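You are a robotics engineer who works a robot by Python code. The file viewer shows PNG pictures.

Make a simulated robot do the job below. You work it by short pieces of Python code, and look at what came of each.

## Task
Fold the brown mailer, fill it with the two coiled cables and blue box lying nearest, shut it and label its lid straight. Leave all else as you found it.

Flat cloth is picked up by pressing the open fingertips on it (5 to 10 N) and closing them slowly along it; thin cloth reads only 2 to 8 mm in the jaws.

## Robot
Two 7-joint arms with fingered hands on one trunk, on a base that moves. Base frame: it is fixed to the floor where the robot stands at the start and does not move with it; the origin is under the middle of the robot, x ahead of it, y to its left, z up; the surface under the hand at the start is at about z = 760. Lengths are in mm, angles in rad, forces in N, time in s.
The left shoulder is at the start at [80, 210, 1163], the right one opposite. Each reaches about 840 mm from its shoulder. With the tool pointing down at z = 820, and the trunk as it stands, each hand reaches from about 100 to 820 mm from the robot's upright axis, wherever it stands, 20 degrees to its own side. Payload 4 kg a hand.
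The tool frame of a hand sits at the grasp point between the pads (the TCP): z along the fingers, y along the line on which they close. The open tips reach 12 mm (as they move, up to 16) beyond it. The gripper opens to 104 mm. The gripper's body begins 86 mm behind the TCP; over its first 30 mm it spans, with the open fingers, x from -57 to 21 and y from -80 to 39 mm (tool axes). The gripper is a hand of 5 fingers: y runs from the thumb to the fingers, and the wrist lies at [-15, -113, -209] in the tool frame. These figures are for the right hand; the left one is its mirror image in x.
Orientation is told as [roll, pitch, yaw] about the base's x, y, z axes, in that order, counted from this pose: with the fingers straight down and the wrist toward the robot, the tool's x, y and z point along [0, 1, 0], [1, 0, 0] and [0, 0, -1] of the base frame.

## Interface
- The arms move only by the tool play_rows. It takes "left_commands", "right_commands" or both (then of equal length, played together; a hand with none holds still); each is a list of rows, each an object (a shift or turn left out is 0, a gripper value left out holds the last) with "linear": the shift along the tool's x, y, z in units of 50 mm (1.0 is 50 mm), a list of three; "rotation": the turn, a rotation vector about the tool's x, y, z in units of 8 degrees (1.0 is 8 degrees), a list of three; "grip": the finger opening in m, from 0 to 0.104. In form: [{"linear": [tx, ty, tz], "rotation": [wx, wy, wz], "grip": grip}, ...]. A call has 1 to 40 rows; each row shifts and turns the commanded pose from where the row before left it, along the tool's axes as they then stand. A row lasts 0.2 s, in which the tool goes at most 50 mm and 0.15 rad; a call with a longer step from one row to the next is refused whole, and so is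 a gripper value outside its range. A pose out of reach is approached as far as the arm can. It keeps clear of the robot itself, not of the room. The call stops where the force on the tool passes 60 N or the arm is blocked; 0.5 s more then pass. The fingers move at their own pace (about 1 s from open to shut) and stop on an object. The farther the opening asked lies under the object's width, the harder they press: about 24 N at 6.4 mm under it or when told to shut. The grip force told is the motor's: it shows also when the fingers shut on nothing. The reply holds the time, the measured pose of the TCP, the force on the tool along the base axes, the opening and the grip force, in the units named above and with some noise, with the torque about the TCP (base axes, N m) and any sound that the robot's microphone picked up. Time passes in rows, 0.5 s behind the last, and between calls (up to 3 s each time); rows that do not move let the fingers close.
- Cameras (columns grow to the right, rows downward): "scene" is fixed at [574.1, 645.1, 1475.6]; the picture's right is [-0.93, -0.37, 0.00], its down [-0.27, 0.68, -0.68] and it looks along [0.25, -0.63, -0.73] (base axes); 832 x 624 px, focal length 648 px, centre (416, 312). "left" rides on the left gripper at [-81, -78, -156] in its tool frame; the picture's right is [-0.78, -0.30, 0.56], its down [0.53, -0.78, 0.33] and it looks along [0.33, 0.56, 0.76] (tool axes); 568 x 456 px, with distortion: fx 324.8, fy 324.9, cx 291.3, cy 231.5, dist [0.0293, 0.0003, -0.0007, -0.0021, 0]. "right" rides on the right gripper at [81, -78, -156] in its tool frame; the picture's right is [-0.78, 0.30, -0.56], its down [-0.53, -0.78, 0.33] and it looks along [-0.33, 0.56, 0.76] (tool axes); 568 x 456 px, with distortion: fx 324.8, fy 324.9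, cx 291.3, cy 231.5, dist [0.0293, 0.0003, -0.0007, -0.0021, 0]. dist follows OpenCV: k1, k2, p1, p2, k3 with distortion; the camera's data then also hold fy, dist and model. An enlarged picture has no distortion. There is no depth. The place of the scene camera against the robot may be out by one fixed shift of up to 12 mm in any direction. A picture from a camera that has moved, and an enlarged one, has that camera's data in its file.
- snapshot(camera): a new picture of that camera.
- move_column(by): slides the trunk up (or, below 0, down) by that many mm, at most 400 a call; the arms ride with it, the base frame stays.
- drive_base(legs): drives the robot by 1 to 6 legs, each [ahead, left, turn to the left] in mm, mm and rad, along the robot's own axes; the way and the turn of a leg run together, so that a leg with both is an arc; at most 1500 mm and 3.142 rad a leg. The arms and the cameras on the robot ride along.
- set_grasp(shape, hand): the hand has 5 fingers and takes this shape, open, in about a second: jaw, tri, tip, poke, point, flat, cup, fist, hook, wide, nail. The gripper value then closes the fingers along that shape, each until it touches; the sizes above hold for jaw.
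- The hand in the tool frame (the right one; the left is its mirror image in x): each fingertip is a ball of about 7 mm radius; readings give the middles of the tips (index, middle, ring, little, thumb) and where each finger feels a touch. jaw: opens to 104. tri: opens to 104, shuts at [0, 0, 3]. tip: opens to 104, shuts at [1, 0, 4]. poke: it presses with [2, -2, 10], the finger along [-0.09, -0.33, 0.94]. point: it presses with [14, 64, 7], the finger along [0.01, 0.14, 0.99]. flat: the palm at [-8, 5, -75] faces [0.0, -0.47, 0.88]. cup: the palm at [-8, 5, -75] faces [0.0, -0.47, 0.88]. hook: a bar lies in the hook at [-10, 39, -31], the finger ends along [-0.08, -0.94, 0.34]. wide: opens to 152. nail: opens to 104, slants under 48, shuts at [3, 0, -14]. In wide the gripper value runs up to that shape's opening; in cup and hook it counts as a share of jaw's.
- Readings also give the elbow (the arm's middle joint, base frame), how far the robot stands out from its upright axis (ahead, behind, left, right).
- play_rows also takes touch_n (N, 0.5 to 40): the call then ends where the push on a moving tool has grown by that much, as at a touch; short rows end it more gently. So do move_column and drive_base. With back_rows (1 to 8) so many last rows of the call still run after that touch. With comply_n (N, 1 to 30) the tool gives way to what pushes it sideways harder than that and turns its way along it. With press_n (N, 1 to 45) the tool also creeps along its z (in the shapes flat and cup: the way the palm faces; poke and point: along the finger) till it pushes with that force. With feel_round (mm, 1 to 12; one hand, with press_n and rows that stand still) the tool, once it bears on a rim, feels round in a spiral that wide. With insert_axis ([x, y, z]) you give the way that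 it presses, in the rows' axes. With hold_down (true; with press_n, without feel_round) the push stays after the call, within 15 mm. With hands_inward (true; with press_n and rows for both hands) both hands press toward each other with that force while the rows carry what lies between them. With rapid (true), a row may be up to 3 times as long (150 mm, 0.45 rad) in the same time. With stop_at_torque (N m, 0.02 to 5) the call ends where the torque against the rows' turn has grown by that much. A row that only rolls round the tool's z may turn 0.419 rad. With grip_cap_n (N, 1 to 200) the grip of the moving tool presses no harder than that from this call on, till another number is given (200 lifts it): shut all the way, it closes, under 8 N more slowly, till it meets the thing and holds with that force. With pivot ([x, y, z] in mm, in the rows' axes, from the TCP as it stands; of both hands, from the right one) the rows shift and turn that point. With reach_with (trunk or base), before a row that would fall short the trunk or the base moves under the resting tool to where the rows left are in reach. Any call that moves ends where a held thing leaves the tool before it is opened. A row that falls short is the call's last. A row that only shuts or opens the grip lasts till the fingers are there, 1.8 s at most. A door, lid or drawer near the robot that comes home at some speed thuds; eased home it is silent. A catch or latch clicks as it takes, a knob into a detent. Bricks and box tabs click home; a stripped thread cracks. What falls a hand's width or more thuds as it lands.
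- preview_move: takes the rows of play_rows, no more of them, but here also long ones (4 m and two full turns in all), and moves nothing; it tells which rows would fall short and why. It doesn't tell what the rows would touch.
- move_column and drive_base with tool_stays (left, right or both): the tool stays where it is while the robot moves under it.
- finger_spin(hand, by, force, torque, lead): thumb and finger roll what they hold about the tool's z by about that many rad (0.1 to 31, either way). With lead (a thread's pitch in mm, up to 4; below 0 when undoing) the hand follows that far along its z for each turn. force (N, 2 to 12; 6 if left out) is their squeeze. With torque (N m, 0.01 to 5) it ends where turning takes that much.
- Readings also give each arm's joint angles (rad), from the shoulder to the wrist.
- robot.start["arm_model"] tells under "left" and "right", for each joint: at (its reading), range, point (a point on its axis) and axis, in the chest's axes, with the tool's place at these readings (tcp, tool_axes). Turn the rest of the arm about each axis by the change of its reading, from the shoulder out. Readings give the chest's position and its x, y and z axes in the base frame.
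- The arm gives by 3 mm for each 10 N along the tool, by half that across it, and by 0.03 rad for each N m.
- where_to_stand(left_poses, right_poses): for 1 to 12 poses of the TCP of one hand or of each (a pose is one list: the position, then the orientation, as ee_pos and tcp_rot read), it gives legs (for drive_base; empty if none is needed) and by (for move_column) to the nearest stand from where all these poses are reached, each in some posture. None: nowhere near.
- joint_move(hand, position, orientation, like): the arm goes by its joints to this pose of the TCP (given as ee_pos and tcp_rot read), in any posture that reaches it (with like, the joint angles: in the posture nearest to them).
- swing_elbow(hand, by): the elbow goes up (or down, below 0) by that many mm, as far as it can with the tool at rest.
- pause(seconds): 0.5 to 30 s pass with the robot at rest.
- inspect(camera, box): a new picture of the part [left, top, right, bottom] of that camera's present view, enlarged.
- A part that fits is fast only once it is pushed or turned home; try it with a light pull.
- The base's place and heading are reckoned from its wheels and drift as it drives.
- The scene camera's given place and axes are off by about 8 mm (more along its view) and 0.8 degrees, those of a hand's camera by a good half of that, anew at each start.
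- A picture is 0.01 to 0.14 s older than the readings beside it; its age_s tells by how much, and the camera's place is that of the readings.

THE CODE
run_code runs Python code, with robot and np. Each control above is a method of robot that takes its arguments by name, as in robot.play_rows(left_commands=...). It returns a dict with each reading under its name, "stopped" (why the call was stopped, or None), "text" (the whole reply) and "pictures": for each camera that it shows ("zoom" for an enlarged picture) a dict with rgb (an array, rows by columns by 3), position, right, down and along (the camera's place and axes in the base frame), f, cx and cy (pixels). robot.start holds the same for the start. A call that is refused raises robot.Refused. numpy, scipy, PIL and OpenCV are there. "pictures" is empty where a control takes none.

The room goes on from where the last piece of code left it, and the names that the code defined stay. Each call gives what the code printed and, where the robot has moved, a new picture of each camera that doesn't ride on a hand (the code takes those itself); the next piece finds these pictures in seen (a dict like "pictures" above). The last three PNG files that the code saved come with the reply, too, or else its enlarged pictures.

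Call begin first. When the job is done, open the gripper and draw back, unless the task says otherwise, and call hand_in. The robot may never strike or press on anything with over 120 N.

Request:
begin()

```text
The code runs in /workdir/runs/start0.
clock: 0.0
left_ee_pos: [450.6, 177.6, 948.8]
left_tcp_rot: [-0.001, 0.002, 0.0]
left_force: [0.1, 0.2, -0.3]
left_ft_torque: [-0.01, -0.02, -0.02]
left_grip_width: 103.8
left_grip_force: 0.0
left_shape: jaw
left_fingertips: [[-6.6, 57.7, 2.9], [11.2, 58.5, 4.0], [28.1, 60.5, -0.5], [42.9, 57.1, -19.2], [-0.4, -59.1, 2.0]]
left_joint angles: [-0.059, 0.492, -0.009, 2.131, -0.04, -1.976, 0.04]
left_elbow: [203.8, 203.5, 892.0]
right_ee_pos: [496.8, -230.7, 973.3]
right_tcp_rot: [-0.001, 0.002, 0.001]
right_force: [0.9, -0.6, 1.0]
right_ft_torque: [-0.03, 0.0, 0.01]
right_grip_width: 103.6
right_grip_force: 0.1
right_shape: jaw
right_fingertips: [[6.1, 57.5, 2.8], [-10.4, 59.2, 4.1], [-27.6, 59.5, -0.4], [-43.0, 57.1, -19.0], [0.0, -59.0, 1.5]]
right_joint angles: [0.023, 0.663, 0.113, 1.953, 0.012, -1.97, -0.127]
right_elbow: [250.5, -215.8, 914.2]
trunk travel left (down, up): [-538.0, 302.0]
robot x, y, heading: [0.2, -0.2, -0.002]
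stands out: [572.0, 270.0, 278.0, 293.0]
chest position: [2.3, -0.4, 1163.7]
chest axes: [[1.0, 0.0, -0.0024], [0.0, 1.0, 0.0001], [0.0024, -0.0001, 1.0]]
at 0 s; pictures: scene
```

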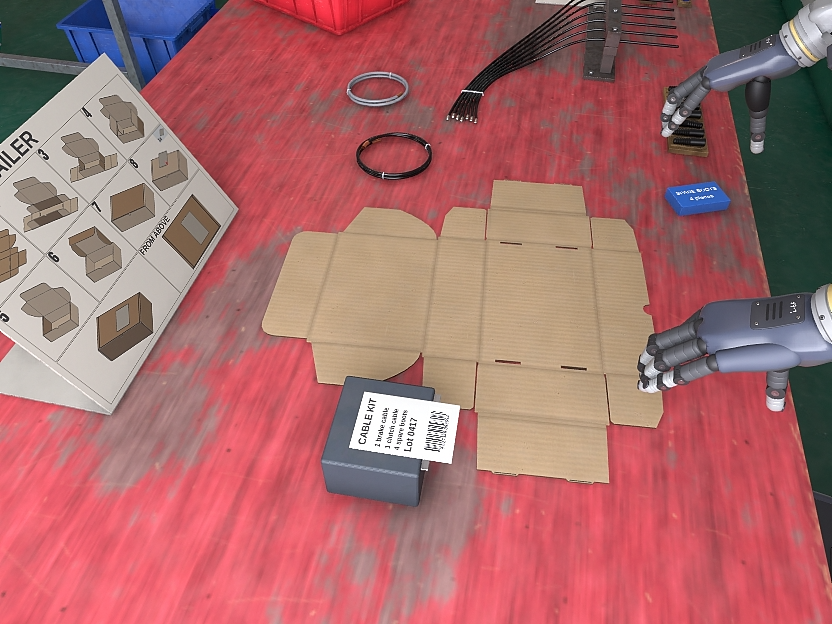

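```python
from PIL import Image
import cv2
print(robot.start.keys())
print(robot.start['arm_model'])
r=robot.inspect(camera='scene',box=[0,40,250,420]); Image.fromarray(r['pictures']['zoom']['rgb']).save('a.png'); print(r['text'])
for c in ['left','right']:
    r=robot.snapshot(camera=c); p=r['pictures'][c]; Image.fromarray(p['rgb']).save(c+'.png'); print({k:v for k,v in p.items() if k!='rgb'})
```

```text
dict_keys(['stopped', 'text', 'clock', 'left_ee_pos', 'left_tcp_rot', 'left_force', 'left_ft_torque', 'left_grip_width', 'left_grip_force', 'left_shape', 'left_fingertips', 'left_joint angles', 'left_elbow', 'right_ee_pos', 'right_tcp_rot', 'right_force', 'right_ft_torque', 'right_grip_width', 'right_grip_force', 'right_shape', 'right_fingertips', 'right_joint angles', 'right_elbow', 'trunk travel left (down, up)', 'robot x, y, heading', 'stands out', 'chest position', 'chest axes', 'pictures', 'arm_model'])
{'left': {'at': [-0.05986, 0.49166, -0.00942, 2.13105, -0.04084, -1.97659, 0.04102], 'range': [[-1.8675, 1.8675], [-1.15192, 2.16421], [-2.56563, 2.56563], [0.03491, 2.56563], [-2.86234, 2.86234], [-2.00713, 2.00713], [-3.00197, 3.00197]], 'point': [[77.0, 210.1, 70.3], [77.2, 210.1, 0.3], [119.8, 207.6, -79.0], [201.6, 202.9, -273.3], [231.5, 200.4, -180.0], [332.0, 192.8, -2.6], [374.3, 192.7, -58.3]], 'axis': [[-0.0024, 0.0001, 1.0], [-0.0598, -0.9982, 0.0], [-0.4734, 0.0283, 0.8804], [-0.0681, -0.9977, -0.0045], [-0.4923, 0.0375, -0.8696], [-0.0326, -0.9992, -0.0246], [-0.6048, 0.0001, 0.7963]], 'slides': [False, False, False, False, False, False, False], 'tcp': [446.2, 177.7, -211.4], 'tool_axes': [[0.0, 1.0, -0.0002], [1.0, 0.0, 0.0038], [0.0038, -0.0002, -1.0]]}, 'right': {'at': [0.02286, 0.66323, 0.1138, 1.95267, 0.01274, -1.97013, -0.12706], 'range': [[-1.8675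, 1.8675], [-1.15192, 2.16421], [-2.56563, 2.56563], [0.03491, 2.56563], [-2.86234, 2.86234], [-2.00713, 2.00713], [-3.00197, 3.00197]], 'point': [[77.0, -209.9, 70.3], [77.2, -209.9, 0.3], [132.7, -211.2, -70.5], [246.8, -211.5, -247.9], [276.8, -221.5, -155.1], [377.3, -245.3, 20.8], [419.7, -245.3, -34.9]], 'axis': [[0.0024, -0.0001, -1.0], [-0.0229, -0.9997, 0.0], [0.6173, -0.0142, -0.7866], [-0.112, -0.9912, -0.0701], [0.4926, -0.1166, 0.8624], [-0.1011, -0.9919, -0.0764], [0.6049, -0.0003, -0.7963]], 'slides': [False, False, False, False, False, False, False], 'tcp': [491.6, -230.3, -188.0], 'tool_axes': [[0.0002, 1.0, -0.0002], [1.0, -0.0001, 0.0038], [0.0038, -0.0002, -1.0]]}}
1.64 times; it has an f, cx and cy of its own
{'position': array([ 373.1,   96.5, 1104.6]), 'right': array([-0.2959, -0.7766, -0.5562]), 'down': array([-0.7775,  0.534 , -0.3321]), 'along': array([ 0.5549,  0.3342, -0.7618]), 'f': 324.8, 'cx': 291.3, 'cy': 231.5, 'fy': 324.9, 'dist': array([ 0.0293,  0.0003, -0.0007, -0.0021,  0.    ]), 'model': 'radial', 'age_s': 0.048}
{'position': array([ 419.1, -149.5, 1129.1]), 'right': array([ 0.2964, -0.7763,  0.5562]), 'down': array([-0.7776, -0.5343, -0.3314]), 'along': array([ 0.5545, -0.3343, -0.7621]), 'f': 324.8, 'cx': 291.3, 'cy': 231.5, 'fy': 324.9, 'dist': array([ 0.0293,  0.0003, -0.0007, -0.0021,  0.    ]), 'model': 'radial', 'age_s': 0.038}
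at 0 s; pictures: a.png, left.png, right.png
```

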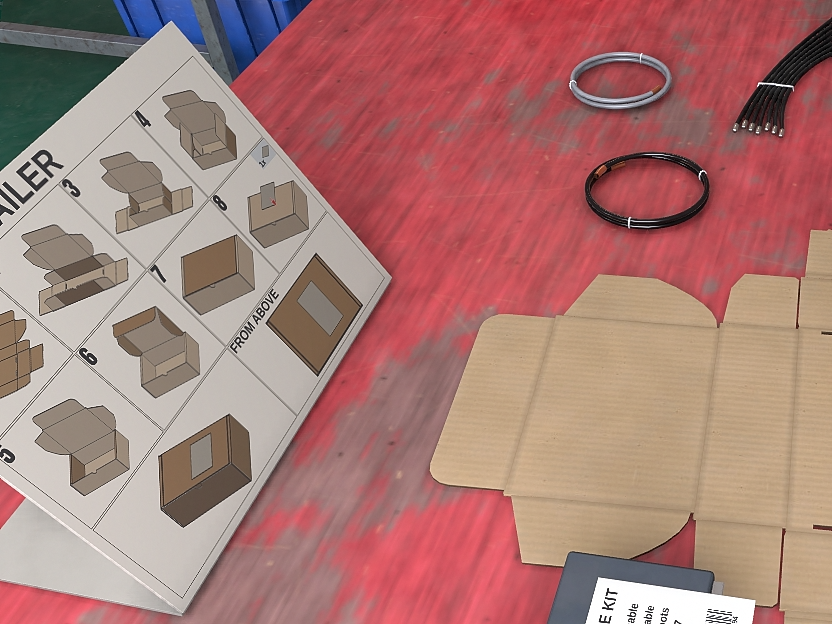

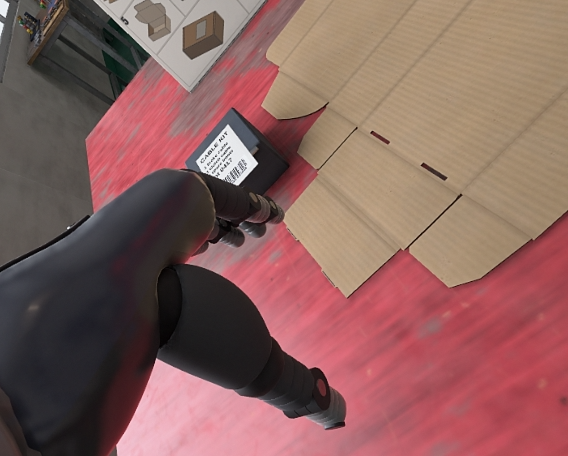

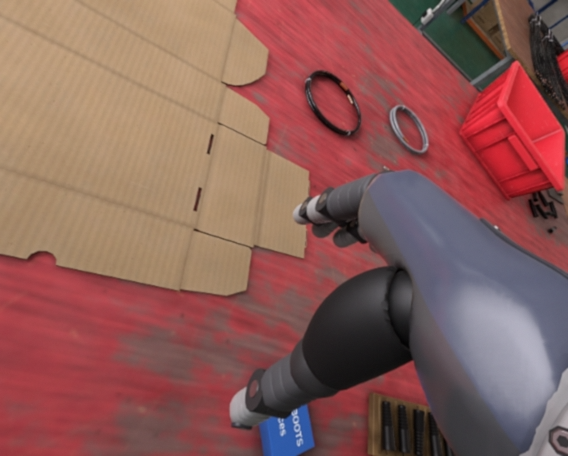

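```python
import json
def save(p,name): Image.fromarray(p['rgb'] if isinstance(p,dict) else p).save(name)
def ray(p,u,v):
    if 'dist' in p and p.get('dist') is not None:
        K=np.array([[p['f'],0,p['cx']],[0,p.get('fy',p['f']),p['cy']],[0,0,1]])
        xy=cv2.undistortPoints(np.array([[[u,v]]],float),K,np.array(p['dist'],float))[0,0]
    else: xy=[(u-p['cx'])/p['f'],(v-p['cy'])/p['f']]
    d=np.array(p['along'])+xy[0]*np.array(p['right'])+xy[1]*np.array(p['down'])
    return np.array(p['position'],float),d/np.linalg.norm(d)
def bp(p,u,v,z=760):
    o,d=ray(p,u,v); return o+d*(z-o[2])/d[2]
def proj(p,X):
    X=np.asarray(X,float); D=X-np.array(p['position'])
    z=D@np.array(p['along']); x=D@np.array(p['right'])/z; y=D@np.array(p['down'])/z
    if 'dist' in p and p.get('dist') is not None:
        k1,k2,p1,p2,k3=p['dist']; r2=x*x+y*y; rad=1+k1*r2+k2*r2*r2+k3*r2**3
        x,y=x*rad+2*p1*x*y+p2*(r2+2*x*x), y*rad+p1*(r2+2*y*y)+2*p2*x*y
    return np.stack([p['cx']+p['f']*x,p['cy']+p.get('fy',p['f'])*y],-1)
def topdown(p,x0,x1,y0,y1,z=760,s=1.5,grid=50):
    # picture: up = +x, left = +y
    H=int((x1-x0)*s);W=int((y1-y0)*s)
    xs=x1-(np.arange(H)+.5)/s; ys=y1-(np.arange(W)+.5)/s
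    X,Y=np.meshgrid(xs,ys,indexing='ij'); P=np.stack([X,Y,np.full_like(X,z)],-1)
    uv=proj(p,P).astype(np.float32)
    im=cv2.remap(p['rgb'],uv[...,0],uv[...,1],cv2.INTER_CUBIC)
    im=np.ascontiguousarray(im)
    if grid:
        ov=im.copy()
        for x in range(int(np.ceil(x0/grid))*grid,int(x1)+1,grid):
            v=int((x1-x)*s); cv2.line(ov,(0,v),(W,v),(0,255,255),1); cv2.putText(im,str(x),(2,v-2),0,0.4,(255,255,255),1);cv2.putText(ov,str(x),(2,v-2),0,0.4,(255,255,255),1)
        for y in range(int(np.ceil(y0/grid))*grid,int(y1)+1,grid):
            u=int((y1-y)*s); cv2.line(ov,(u,0),(u,H),(0,255,255),1); cv2.putText(im,str(y),(u+2,12),0,0.4,(255,255,255),1);cv2.putText(ov,str(y),(u+2,12),0,0.4,(255,255,255),1)
        im=cv2.addWeighted(im,0.7,ov,0.3,0)
    return im
S0=robot.snapshot(camera='scene')['pictures']['scene']
print({k:v for k,v in S0.items() if k!='rgb'})
save(topdown(S0,300,1200,-600,400,s=1.1),'a.png')
z=robot.inspect(camera='scene',box=[0,80,140,260])['pictures']['zoom']; save(z,'b.png')
z=robot.inspect(camera='scene',box=[0,200,230,380])['pictures']['zoom']; save(z,'c.png')
```

```text
{'position': array([ 574.1,  645.1, 1475.6]), 'right': array([-0.9295, -0.3688,  0.    ]), 'down': array([-0.27  ,  0.6806, -0.6811]), 'along': array([ 0.2512, -0.6331, -0.7322]), 'f': 647.9, 'cx': 416.0, 'cy': 312.0, 'age_s': 0.073}
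at 0 s; pictures: a.png, b.png, c.png
```

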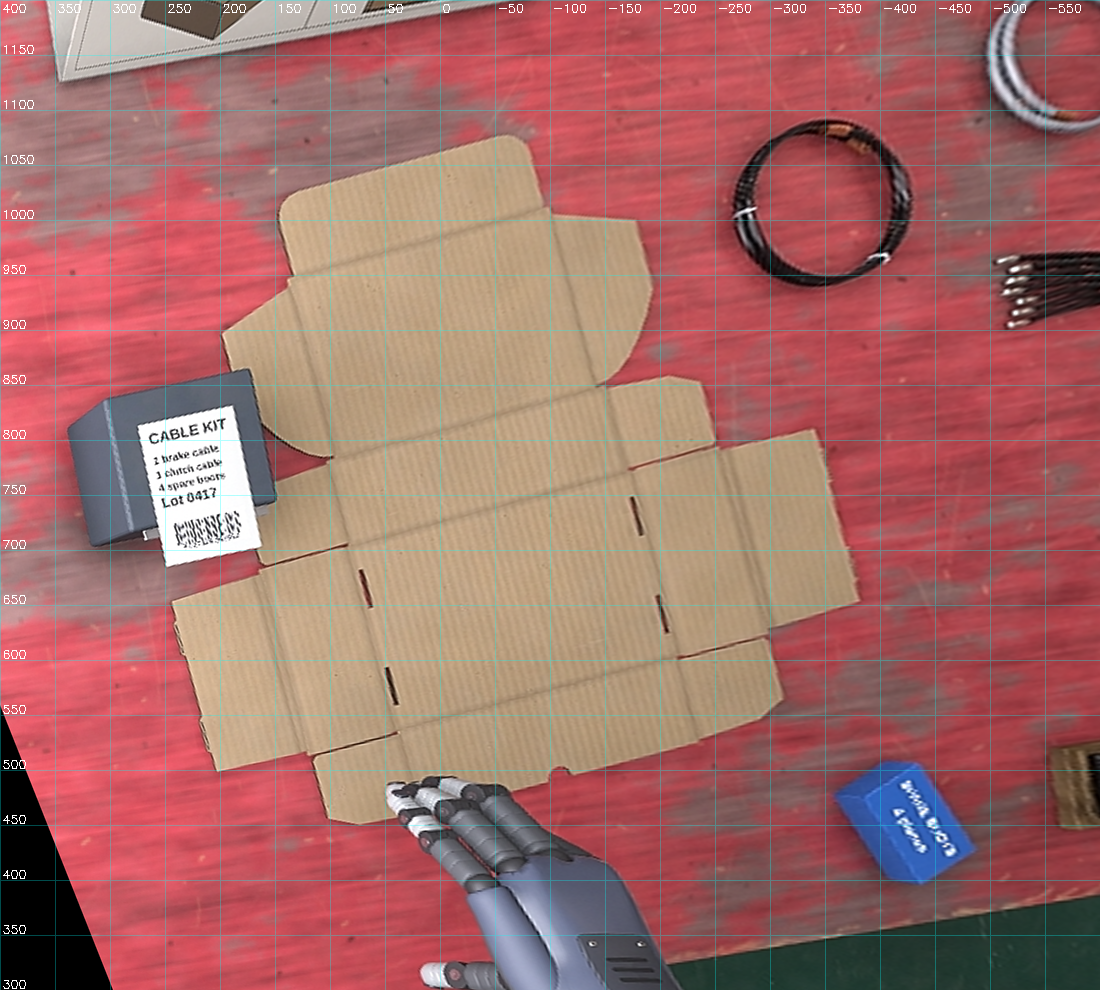

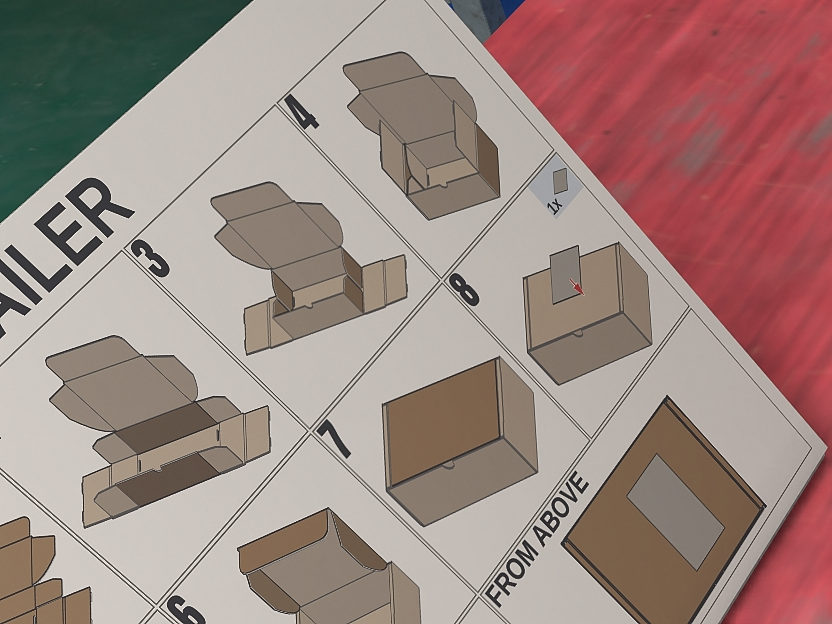

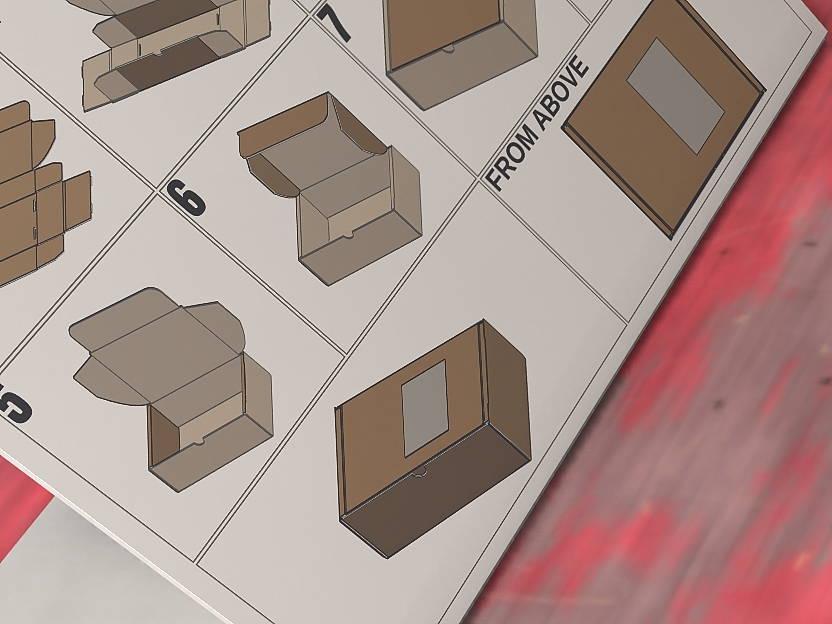

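```python
def zoom(cam,box,name=None):
    z=robot.inspect(camera=cam,box=[int(b) for b in box])['pictures']['zoom']
    if name: save(z,name)
    return z
zoom('scene',[460,345,680,510],'a.png')
zoom('scene',[300,350,500,520],'b.png')
zoom('scene',[430,160,670,340],'c.png')
```

```text
at 0 s; pictures: a.png, b.png, c.png
```

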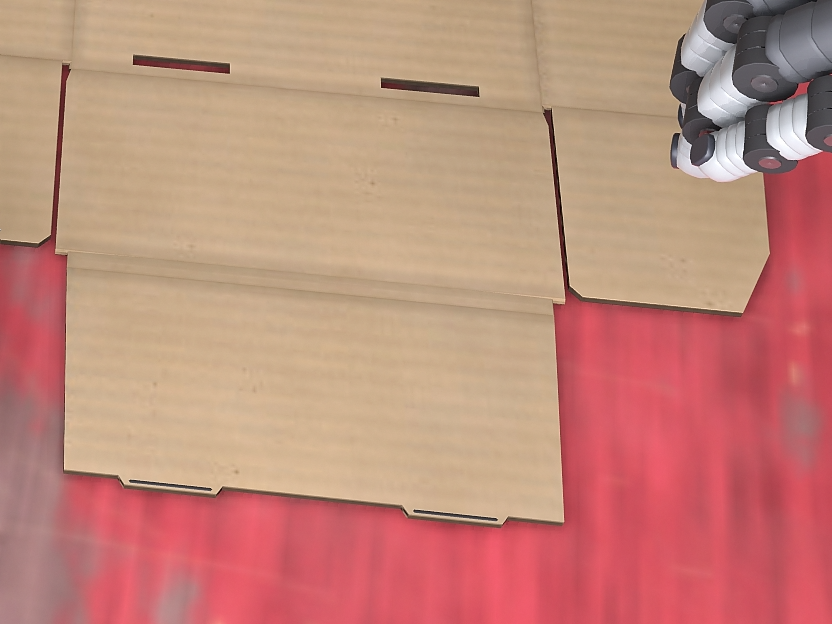

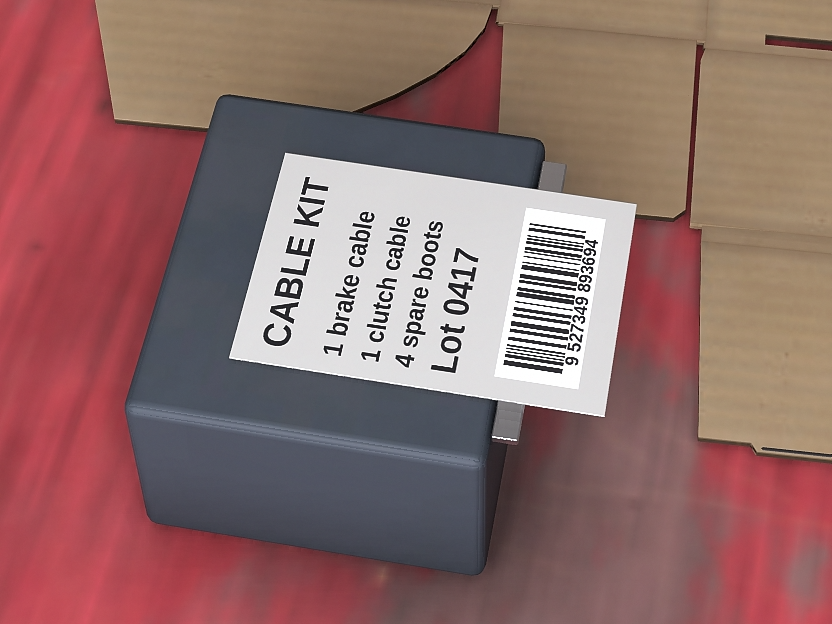

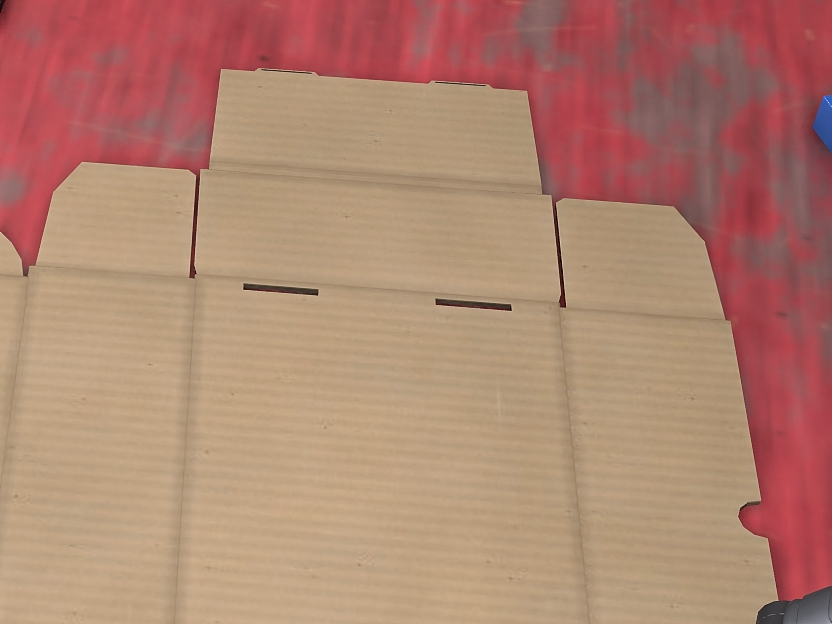

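```python
import time
from scipy.spatial.transform import Rotation as Rot, Slerp
np.set_printoptions(precision=2,suppress=True,linewidth=160)
R0=np.array([[0,1,0],[1,0,0],[0,0,-1.]]).T
def rpy2R(r): return Rot.from_euler('xyz',r).as_matrix()@R0
def R2rpy(R): return Rot.from_matrix(R@R0.T).as_euler('xyz')
def Rx(d): return Rot.from_euler('x',d,degrees=True).as_matrix()
def Ry(d): return Rot.from_euler('y',d,degrees=True).as_matrix()
def Rz(d): return Rot.from_euler('z',d,degrees=True).as_matrix()
def unit(v): v=np.asarray(v,float); return v/np.linalg.norm(v)
ST=dict(robot.start)
CMD={}
def meas(h): return np.array(ST[h+'_ee_pos'],float), rpy2R(ST[h+'_tcp_rot'])
def upd(r):
    for k,v in r.items():
        if k!='pictures': ST[k]=v
    return r
def sync(h=None):
    for k in ([h] if h else ['left','right']): CMD[k]=meas(k)
sync()
def brief(hs=('left','right')):
    for h in hs:
        print(h[0].upper(),'p',np.array(ST[h+'_ee_pos']),'rpy',np.degrees(ST[h+'_tcp_rot']).round(1),'F',ST[h+'_force'],'g',ST[h+'_grip_width'],ST[h+'_grip_force'],ST[h+'_shape'],'err',(np.array(ST[h+'_ee_pos'])-CMD[h][0]).round(1))
def interp(p0,Ra,p1,Rb,n):
    rv=Rot.from_matrix(Ra.T@Rb).as_rotvec()
    return [(p0+(p1-p0)*(i/n),Ra@Rot.from_rotvec(rv*i/n).as_matrix()) for i in range(1,n+1)]
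def nsteps(p0,Ra,p1,Rb,step,astep):
    return max(1,int(np.ceil(np.linalg.norm(p1-p0)/step-1e-6)),int(np.ceil(Rot.from_matrix(Ra.T@Rb).magnitude()/astep-1e-6)))
def to_rows(start,poses,grips=None):
    p,R=start; rows=[]
    for i,(q,Q) in enumerate(poses):
        row={'linear':[float(x) for x in R.T@(q-p)/50],'rotation':[float(x) for x in np.degrees(Rot.from_matrix(R.T@Q).as_rotvec())/8]}
        if grips is not None and grips[i] is not None: row['grip']=float(grips[i])/1000
        rows.append(row); p,R=q,Q
    return rows
def prev(h,p,R):
    rows=to_rows(CMD[h],[(np.array(p,float),R)])
    r=robot.preview_move(**{h+'_commands':rows}); return r['text']
CAM={'left':dict(pos=np.array([-81,-78,-156.]),right=np.array([-0.78,-0.30,0.56]),down=np.array([0.53,-0.78,0.33]),along=np.array([0.33,0.56,0.76])),
     'right':dict(pos=np.array([81,-78,-156.]),right=np.array([-0.78,0.30,-0.56]),down=np.array([-0.53,-0.78,0.33]),along=np.array([-0.33,0.56,0.76]))}
r=robot.preview_move(left_commands=[{'linear':[0,2,0]}]); print(r)
print(robot.where_to_stand(right_poses=[[1150,-560,790,0,0,0]]))
print(robot.where_to_stand(right_poses=[[1150,-560,790,0,-0.7,0]]))
```

```text
{'stopped': None, 'text': 'every row is in reach\nleft fingertips at the last pose, as now bent (base frame): [[608.0, 172.0, 947.0], [609.0, 189.0, 946.0], [610.0, 206.0, 950.0], [607.0, 221.0, 969.0], [491.0, 178.0, 948.0]]', 'every row is in reach': '', 'left fingertips at the last pose, as now bent (base frame)': [[608.0, 172.0, 947.0], [609.0, 189.0, 946.0], [610.0, 206.0, 950.0], [607.0, 221.0, 969.0], [491.0, 178.0, 948.0]], 'pictures': {}}
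{'stopped': None, 'text': 'legs: None\nby: None', 'legs': None, 'by': None, 'pictures': {}}
{'stopped': None, 'text': 'legs: None\nby: None', 'legs': None, 'by': None, 'pictures': {}}
at 0 s; pictures: scene
```

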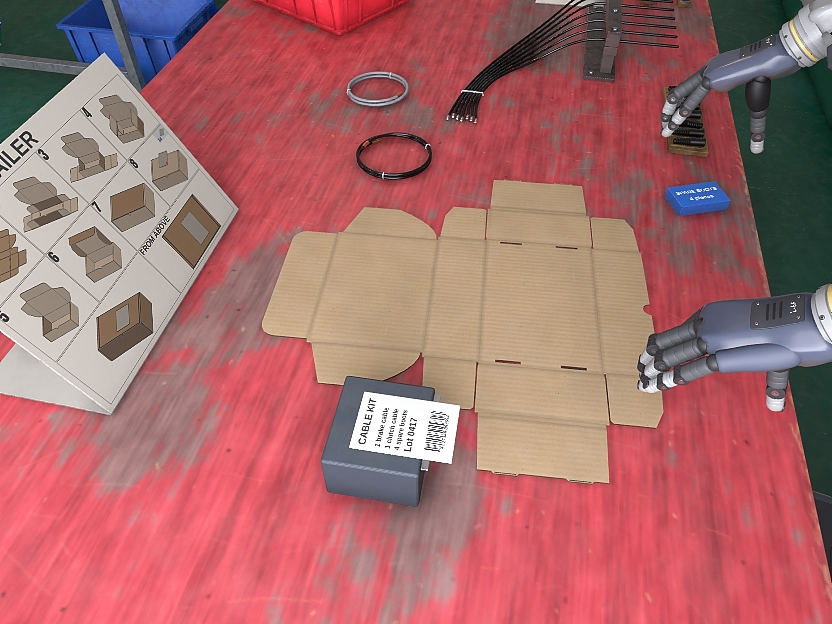

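```python
def play(paths,grips=None,quiet=False,**kw):
    """paths: {hand:[(p,R),...]}; grips {hand:[mm..]}"""
    n=max(len(v) for v in paths.values()); grips=grips or {}
    for h in paths:
        paths[h]=list(paths[h])+[paths[h][-1]]*(n-len(paths[h]))
        if h in grips: grips[h]=list(grips[h])+[grips[h][-1]]*(n-len(grips[h]))
    for i in range(0,n,40):
        a={h+'_commands':to_rows(CMD[h],paths[h][i:i+40],grips[h][i:i+40] if h in grips else None) for h in paths}
        r=upd(robot.play_rows(**a,**kw))
        for h in paths: CMD[h]=paths[h][min(i+40,n)-1]
        extra={k:v for k,v in r.items() if k not in robot.start and v not in (None,)}
        if extra: print('  extra:',{k:(v if not isinstance(v,str) else v[:300]) for k,v in extra.items()})
        if r['stopped'] or any(k in kw for k in ('press_n','comply_n')):
            if r['stopped']: print('  STOPPED:',r['stopped'])
            for h in paths: sync(h)
            if r['stopped']: break
    if not quiet: brief(list(paths))
    return r
def path(h,wps,step=30,astep=0.12,start=None):
    p,R=start or CMD[h]; out=[]
    for w in wps:
        q=p if w[0] is None else np.array(w[0],float); Q=R if w[1] is None else w[1]
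        out+=interp(p,R,q,Q,nsteps(p,R,q,Q,step,astep)); p,R=q,Q
    return out
def mv(h,p=None,R=None,grip=None,step=30,astep=0.12,hold=0,**kw):
    P=path(h,[(p,R)],step,astep); P+= [P[-1]]*hold
    return play({h:P},{h:[grip]*len(P)} if grip is not None else None,**kw)
def mv2(pl,Rl,pr,Rr,step=30,astep=0.12,**kw):
    pl=CMD['left'][0] if pl is None else np.array(pl,float); pr=CMD['right'][0] if pr is None else np.array(pr,float)
    Rl=CMD['left'][1] if Rl is None else Rl; Rr=CMD['right'][1] if Rr is None else Rr
    n=max(nsteps(*CMD['left'],pl,Rl,step,astep),nsteps(*CMD['right'],pr,Rr,step,astep))
    return play({'left':interp(*CMD['left'],pl,Rl,n),'right':interp(*CMD['right'],pr,Rr,n)},**kw)
def snap(c,name=None):
    p=robot.snapshot(camera=c)['pictures'][c]
    if name: save(p,name)
    return p
def upright(p,scale=1.5):
    # rotate the picture so that world up is up
    a=np.degrees(np.arctan2(p['right'][2],-p['down'][2]))
    return np.array(Image.fromarray(p['rgb']).resize((int(p['rgb'].shape[1]*scale),int(p['rgb'].shape[0]*scale)),Image.BICUBIC).rotate(a,expand=True,resample=Image.BICUBIC))
Rl=Rz(-25)@Ry(-35)@R0; Rr=Rz(0)@Ry(-35)@R0
print(prev('left',[560,200,1150],Rl)); print(prev('right',[560,-260,1150],Rr))
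mv2([560,200,1150],Rl,[560,-260,1150],Rr)
pl=snap('left');pr=snap('right');save(upright(pl),'a.png');save(upright(pr),'b.png')
print(ST['text'])
```

```text
every row is in reach
left fingertips at the last pose, as now bent (base frame): [[601.0, 174.0, 1183.0], [609.0, 188.0, 1182.0], [615.0, 204.0, 1186.0], [609.0, 224.0, 1200.0], [516.0, 220.0, 1116.0]]
every row is in reach
right fingertips at the last pose, as now bent (base frame): [[607.0, -254.0, 1181.0], [609.0, -271.0, 1181.0], [606.0, -288.0, 1184.0], [594.0, -303.0, 1199.0], [511.0, -260.0, 1115.0]]
  extra: {"left joints allow a turn about the tool's z of": [2.443, -2.793], "right joints allow a turn about the tool's z of": [2.967, -2.618]}
L p [ 558.6  199.  1151.6] rpy [ -0.1 -35.  -25. ] F [0.8, -0.3, 0.4] g 103.8 0.0 jaw err [-1.4 -1.   1.6]
R p [ 558.1 -259.8 1150.3] rpy [  0.2 -34.9   0. ] F [-0.7, 0.0, 0.0] g 103.6 0.1 jaw err [-1.9  0.2  0.3]
clock: 2.7
left_ee_pos: [558.6, 199.0, 1151.6]
left_tcp_rot: [-0.002, -0.61, -0.437]
left_force: [0.8, -0.3, 0.4]
left_ft_torque: [0.0, 0.0, 0.02]
left_grip_width: 103.8
left_grip_force: 0.0
left_shape: jaw
left_fingertips: [[-6.6, 57.7, 2.9], [11.2, 58.5, 4.0], [28.1, 60.5, -0.5], [42.9, 57.1, -19.2], [-0.4, -59.1, 2.0]]
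left_joint angles: [0.112, 0.951, 0.237, 1.892, 0.572, -1.742, -0.347]
left_elbow: [311.7, 229.0, 973.2]
right_ee_pos: [558.1, -259.8, 1150.3]
right_tcp_rot: [0.003, -0.609, 0.0]
right_force: [-0.7, 0.0, 0.0]
right_ft_torque: [-0.01, 0.03, -0.02]
right_grip_width: 103.6
right_grip_force: 0.1
right_shape: jaw
right_fingertips: [[6.1, 57.5, 2.8], [-10.4, 59.2, 4.1], [-27.6, 59.5, -0.4], [-43.0, 57.1, -19.0], [0.0, -59.0, 1.5]]
right_joint angles: [0.082, 0.909, 0.183, 2.016, 0.141, -1.688, -0.18]
right_elbow: [303.4, -226.2, 963.9]
left joints allow a turn about the tool's z of: [2.443, -2.793]
right joints allow a turn about the tool's z of: [2.967, -2.618]
trunk travel left (down, up): [-538.0, 302.0]
robot x, y, heading: [0.2, -0.2, -0.002]
stands out: [626.0, 270.0, 356.0, 323.0]
chest position: [2.8, -0.3, 1163.7]
chest axes: [[1.0, 0.0, -0.0028], [0.0, 1.0, 0.0], [0.0028, 0.0, 1.0]]
at 3 s; pictures: scene, a.png, b.png
```

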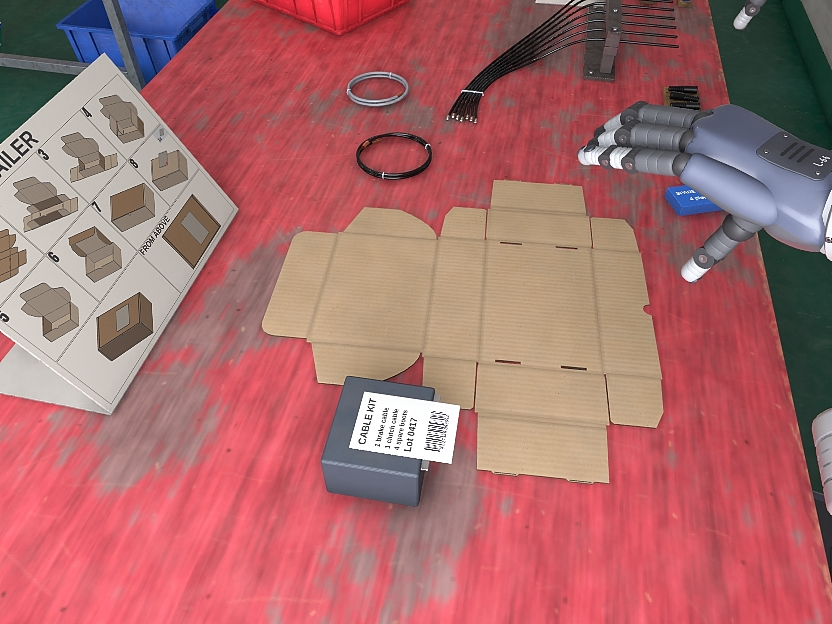

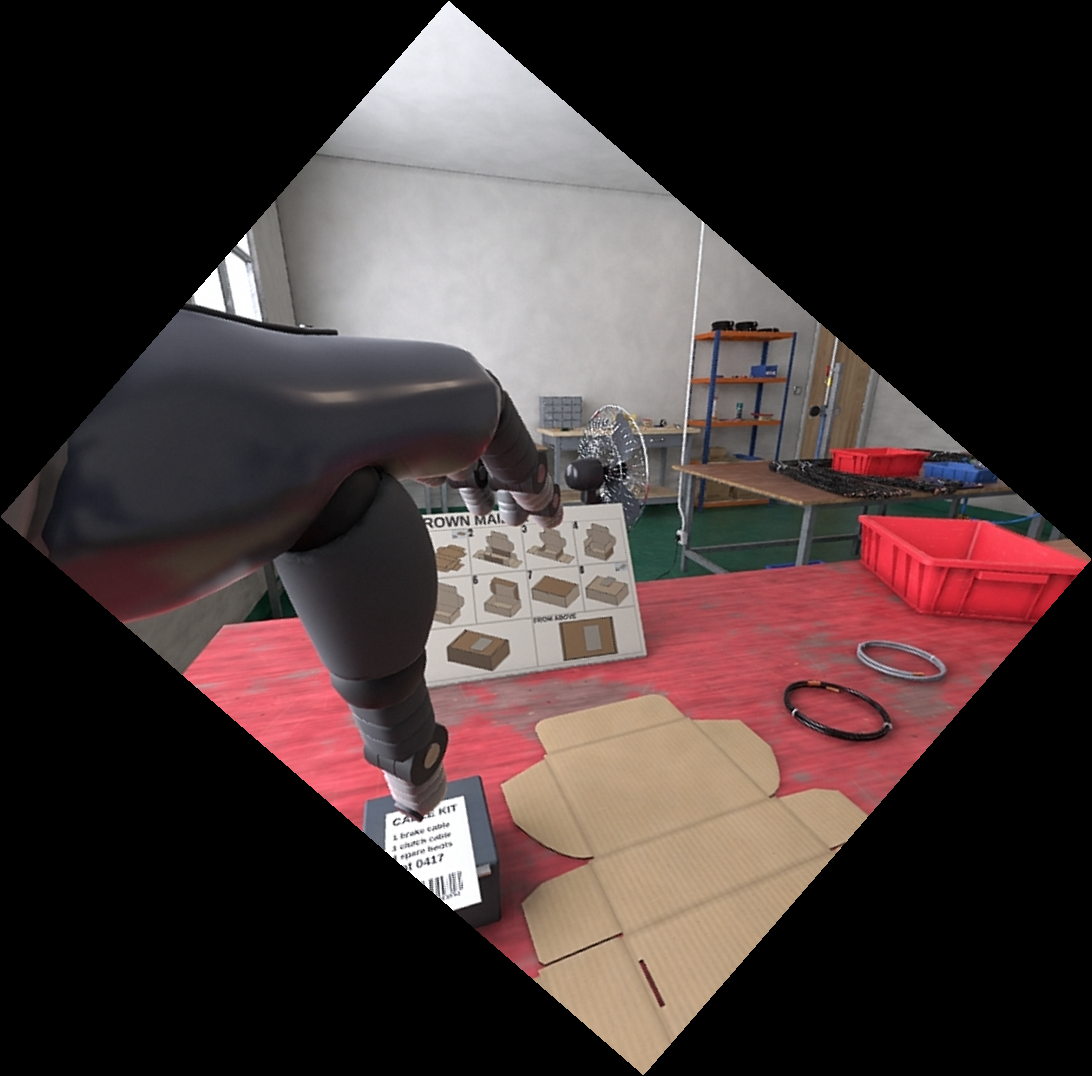

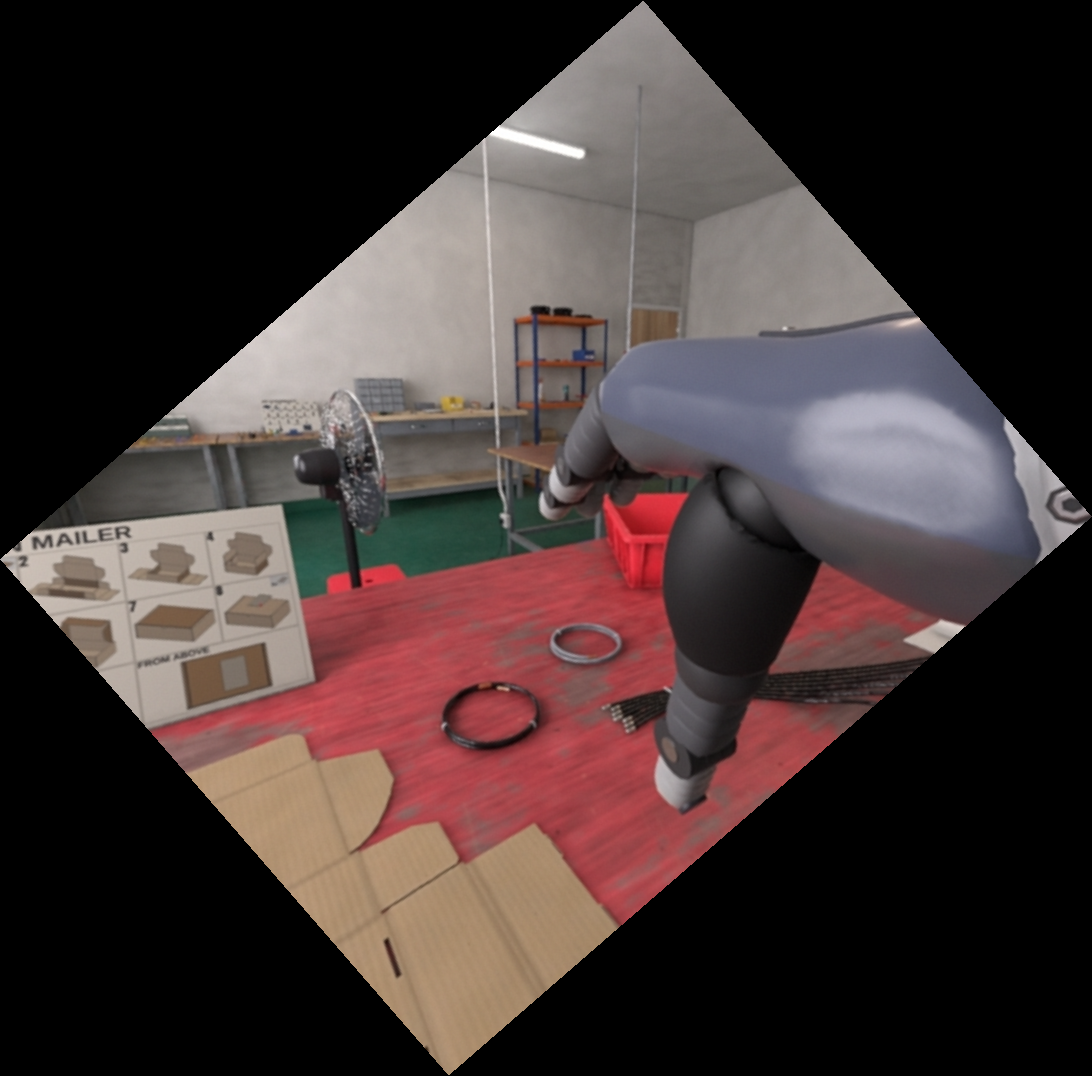

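```python
Rl=Rz(10)@Ry(-35)@R0; Rr=Rz(-60)@Ry(-20)@R0
print(prev('left',[720,280,1080],Rl)); print(prev('right',[450,-420,1150],Rr))
mv2([720,280,1080],Rl,[450,-420,1150],Rr)
pl=snap('left');pr=snap('right');save(upright(pl),'a.png');save(upright(pr),'b.png')
def zoomat(cam,X,half=60,name=None,up=True):
    p=snap(cam); u,v=proj(p,X); H,W=p['rgb'].shape[:2]
    hw=half; hh=half*H/W
    u=min(max(u,hw),W-hw); v=min(max(v,hh),H-hh)
    z=zoom(cam,[u-hw,v-hh,u+hw,v+hh])
    if name: save(upright(z,1.3) if (up and cam!='scene') else z,name)
    return z
z=zoomat('left',[1230,130,880],160,'c.png')
```

```text
every row is in reach
left fingertips at the last pose, as now bent (base frame): [[768.0, 282.0, 1113.0], [767.0, 299.0, 1113.0], [762.0, 316.0, 1117.0], [747.0, 328.0, 1131.0], [673.0, 272.0, 1047.0]]
every row is in reach
right fingertips at the last pose, as now bent (base frame): [[481.0, -465.0, 1167.0], [467.0, -475.0, 1166.0], [451.0, -482.0, 1170.0], [434.0, -482.0, 1187.0], [421.0, -372.0, 1128.0]]
  extra: {"left joints allow a turn about the tool's z of": [2.094, -2.269], "right joints allow a turn about the tool's z of": [2.094, -1.92]}
L p [ 718.7  278.8 1081.2] rpy [  0.1 -35.3  10. ] F [-0.8, 0.1, -1.3] g 103.8 0.0 jaw err [-1.3 -1.2  1.2]
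R p [ 448.3 -419.  1150.1] rpy [  0.3 -19.8 -60.2] F [-0.3, -0.1, -0.2] g 103.5 0.0 jaw err [-1.7  1.   0.1]
at 5 s; pictures: scene, a.png, b.png, c.png
```

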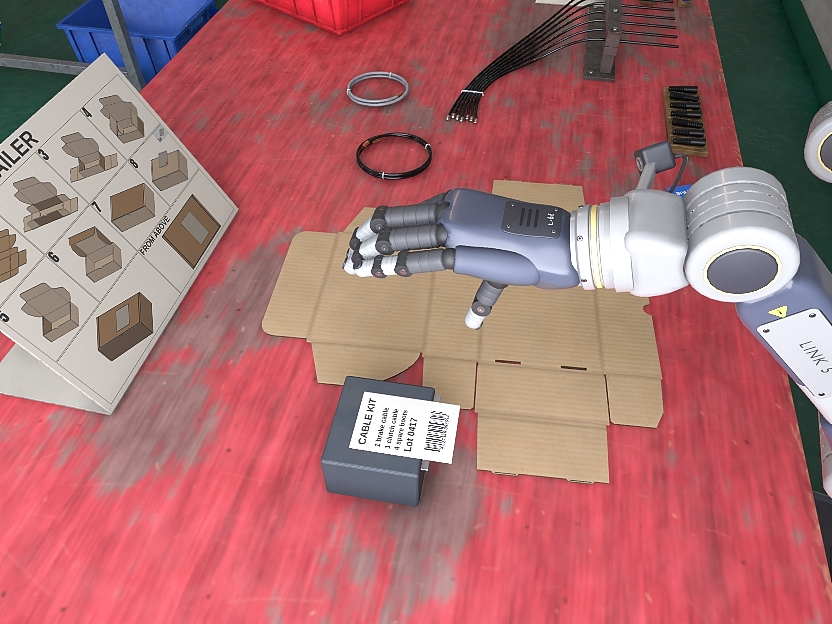

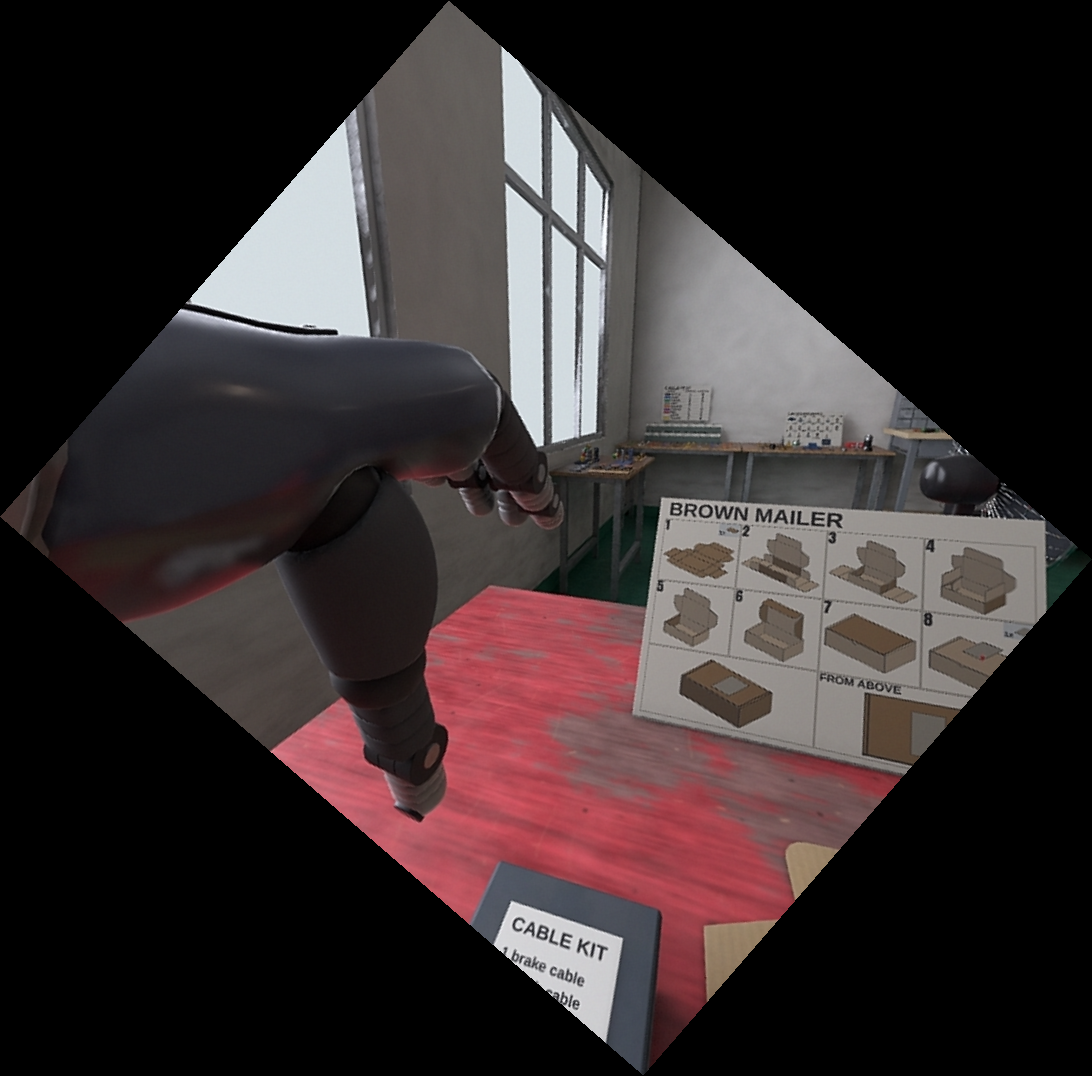

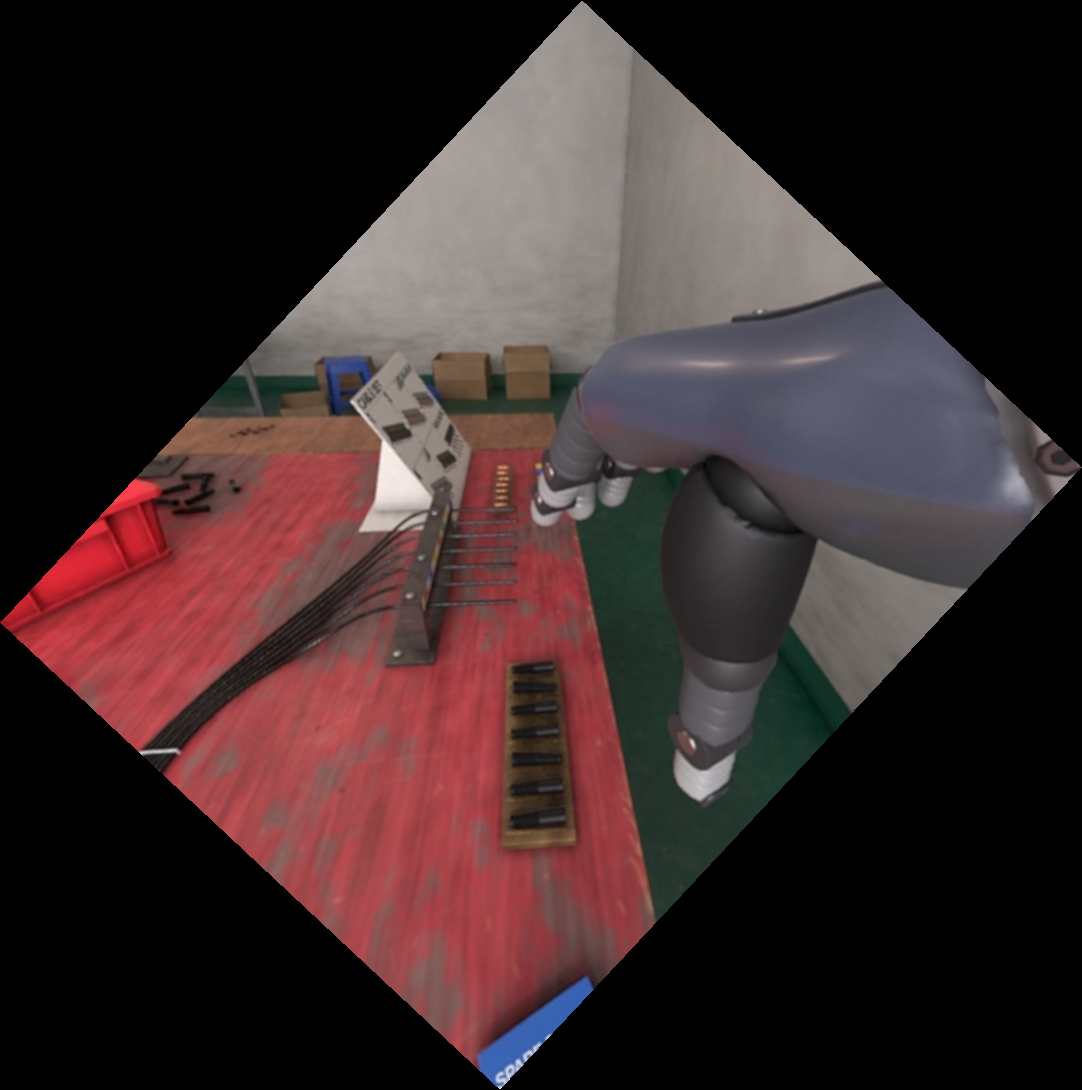

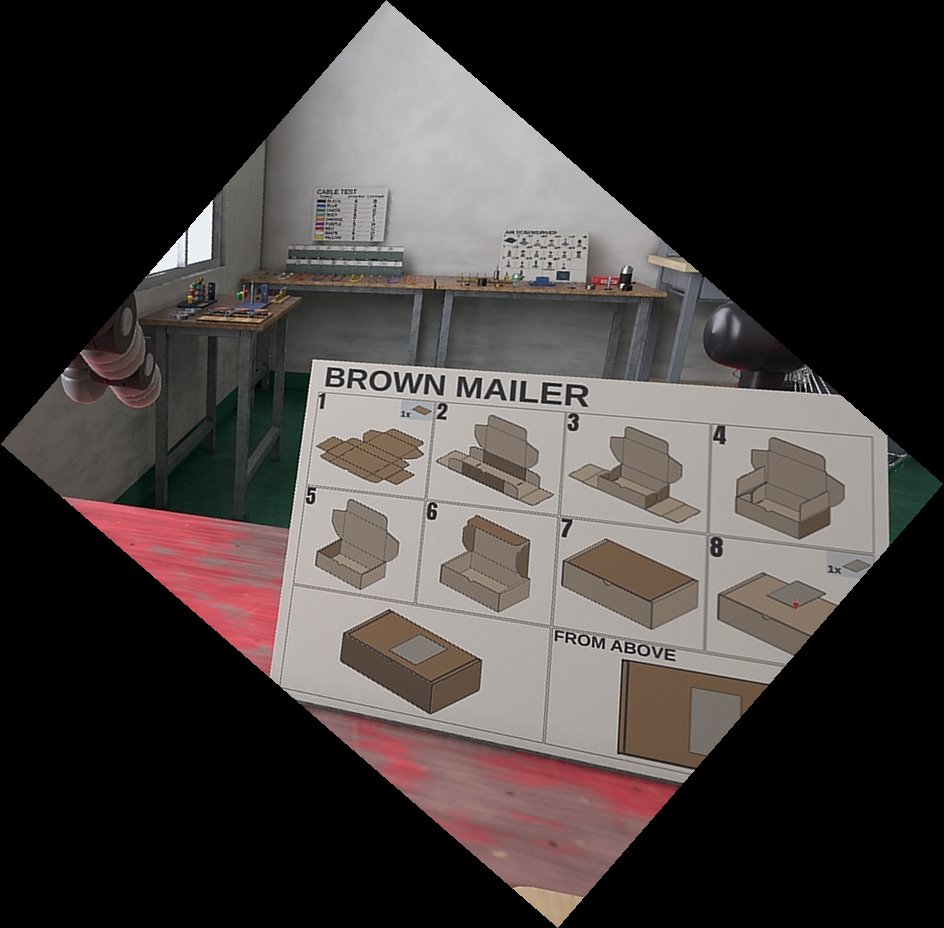

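```python
mv2([600,150,1000],Rx(-40)@R0,[450,-300,1050],R0)
def tips(h):
    p,R=meas(h); return p+np.array(ST[h+'_fingertips'])@R.T
def shape(h,s):
    r=upd(robot.set_grasp(shape=s,hand=h)); return r
ims=[]
def zs(X,half=110):
    u,v=proj(S0,X); hh=half*0.75
    u=min(max(u,half),832-half); v=min(max(v,hh),624-hh)
    return zoom('scene',[u-half,v-hh,u+half,v+hh])
def grip(h,g,n=1,**kw):
    return play({h:[CMD[h]]*n},{h:[g]*n},**kw)
def mosaic(ims,cols=2,w=624):
    ims=[i['rgb'] if isinstance(i,dict) else i for i in ims]
    h=int(w*0.75); out=np.zeros((h*int(np.ceil(len(ims)/cols)),w*cols,3),np.uint8)
    for k,i in enumerate(ims):
        s=min(w/i.shape[1],h/i.shape[0]); j=cv2.resize(i,None,fx=s,fy=s,interpolation=cv2.INTER_AREA if s<1 else cv2.INTER_CUBIC)[:h,:w]
        out[(k//cols)*h:(k//cols)*h+j.shape[0],(k%cols)*w:(k%cols)*w+j.shape[1]]=j
    return out
c=meas('left')[0]+meas('left')[1]@np.array([0,0,-50])
shape('left','nail'); print(ST['left_fingertips'],ST['left_grip_width']); ims.append(zs(c,130))
for g in [60,40,20,0]:
    grip('left',g,quiet=True); print(g,ST['left_fingertips'],ST['left_grip_width']); 
    if g!=60: ims.append(zs(c,130))
save(mosaic(ims),'a.png')
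save(snap('left'),'b.png')
```

```text
extra: {"left joints allow a turn about the tool's z of": [1.92, -2.094], "right joints allow a turn about the tool's z of": [2.967, -1.222]}
L p [ 600.3  151.1 1001.7] rpy [-39.9  -0.2  -0.1] F [0.9, 0.3, -1.4] g 103.8 0.1 jaw err [0.3 1.1 1.7]
R p [ 449.3 -300.8 1049.9] rpy [ 0.1 -0.2  0.1] F [0.0, -0.4, -0.5] g 103.5 0.0 jaw err [-0.7 -0.8 -0.1]
[[-0.9, 57.9, 3.6], [9.1, -3.2, -42.5], [24.6, -7.7, -51.2], [35.4, -9.1, -55.1], [-0.4, -59.1, 2.0]] 98.7
  extra: {'left_mean force': [0.0, 0.0, -0.31], 'right_mean force': [0.0, -0.01, -0.06], "left joints allow a turn about the tool's z of": [1.92, -2.094]}
60 [[-0.7, 36.9, -5.1], [8.7, -4.2, -47.2], [25.2, -7.6, -54.9], [36.7, -8.6, -60.7], [-0.3, -37.1, -6.1]] 60.1
  extra: {'left_mean force': [-0.06, -0.02, -0.24], 'right_mean force': [-0.14, -0.24, 0.1], "left joints allow a turn about the tool's z of": [1.92, -2.094]}
40 [[-1.9, 26.2, -14.7], [8.7, -4.2, -47.2], [25.2, -7.6, -54.9], [36.1, -8.4, -61.9], [-1.8, -26.8, -15.4]] 40.2
  extra: {'left_mean force': [0.01, -0.23, -0.03], 'right_mean force': [0.01, -0.06, -0.06], "left joints allow a turn about the tool's z of": [1.92, -2.094]}
20 [[-2.9, 18.5, -14.2], [8.7, -4.2, -47.2], [25.2, -7.6, -54.9], [37.6, -7.9, -61.2], [-2.8, -17.8, -15.2]] 20.7
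  extra: {'left_mean force': [0.01, 0.04, -0.13], 'right_mean force': [0.02, 0.21, -0.26], "left joints allow a turn about the tool's z of": [1.92, -2.094]}
0 [[-4.1, 3.6, -13.8], [8.7, -4.2, -47.2], [24.8, -7.2, -55.7], [37.4, -8.1, -62.4], [-1.8, -6.9, -12.9]] 0.0
at 15 s; pictures: scene, a.png, b.png
```

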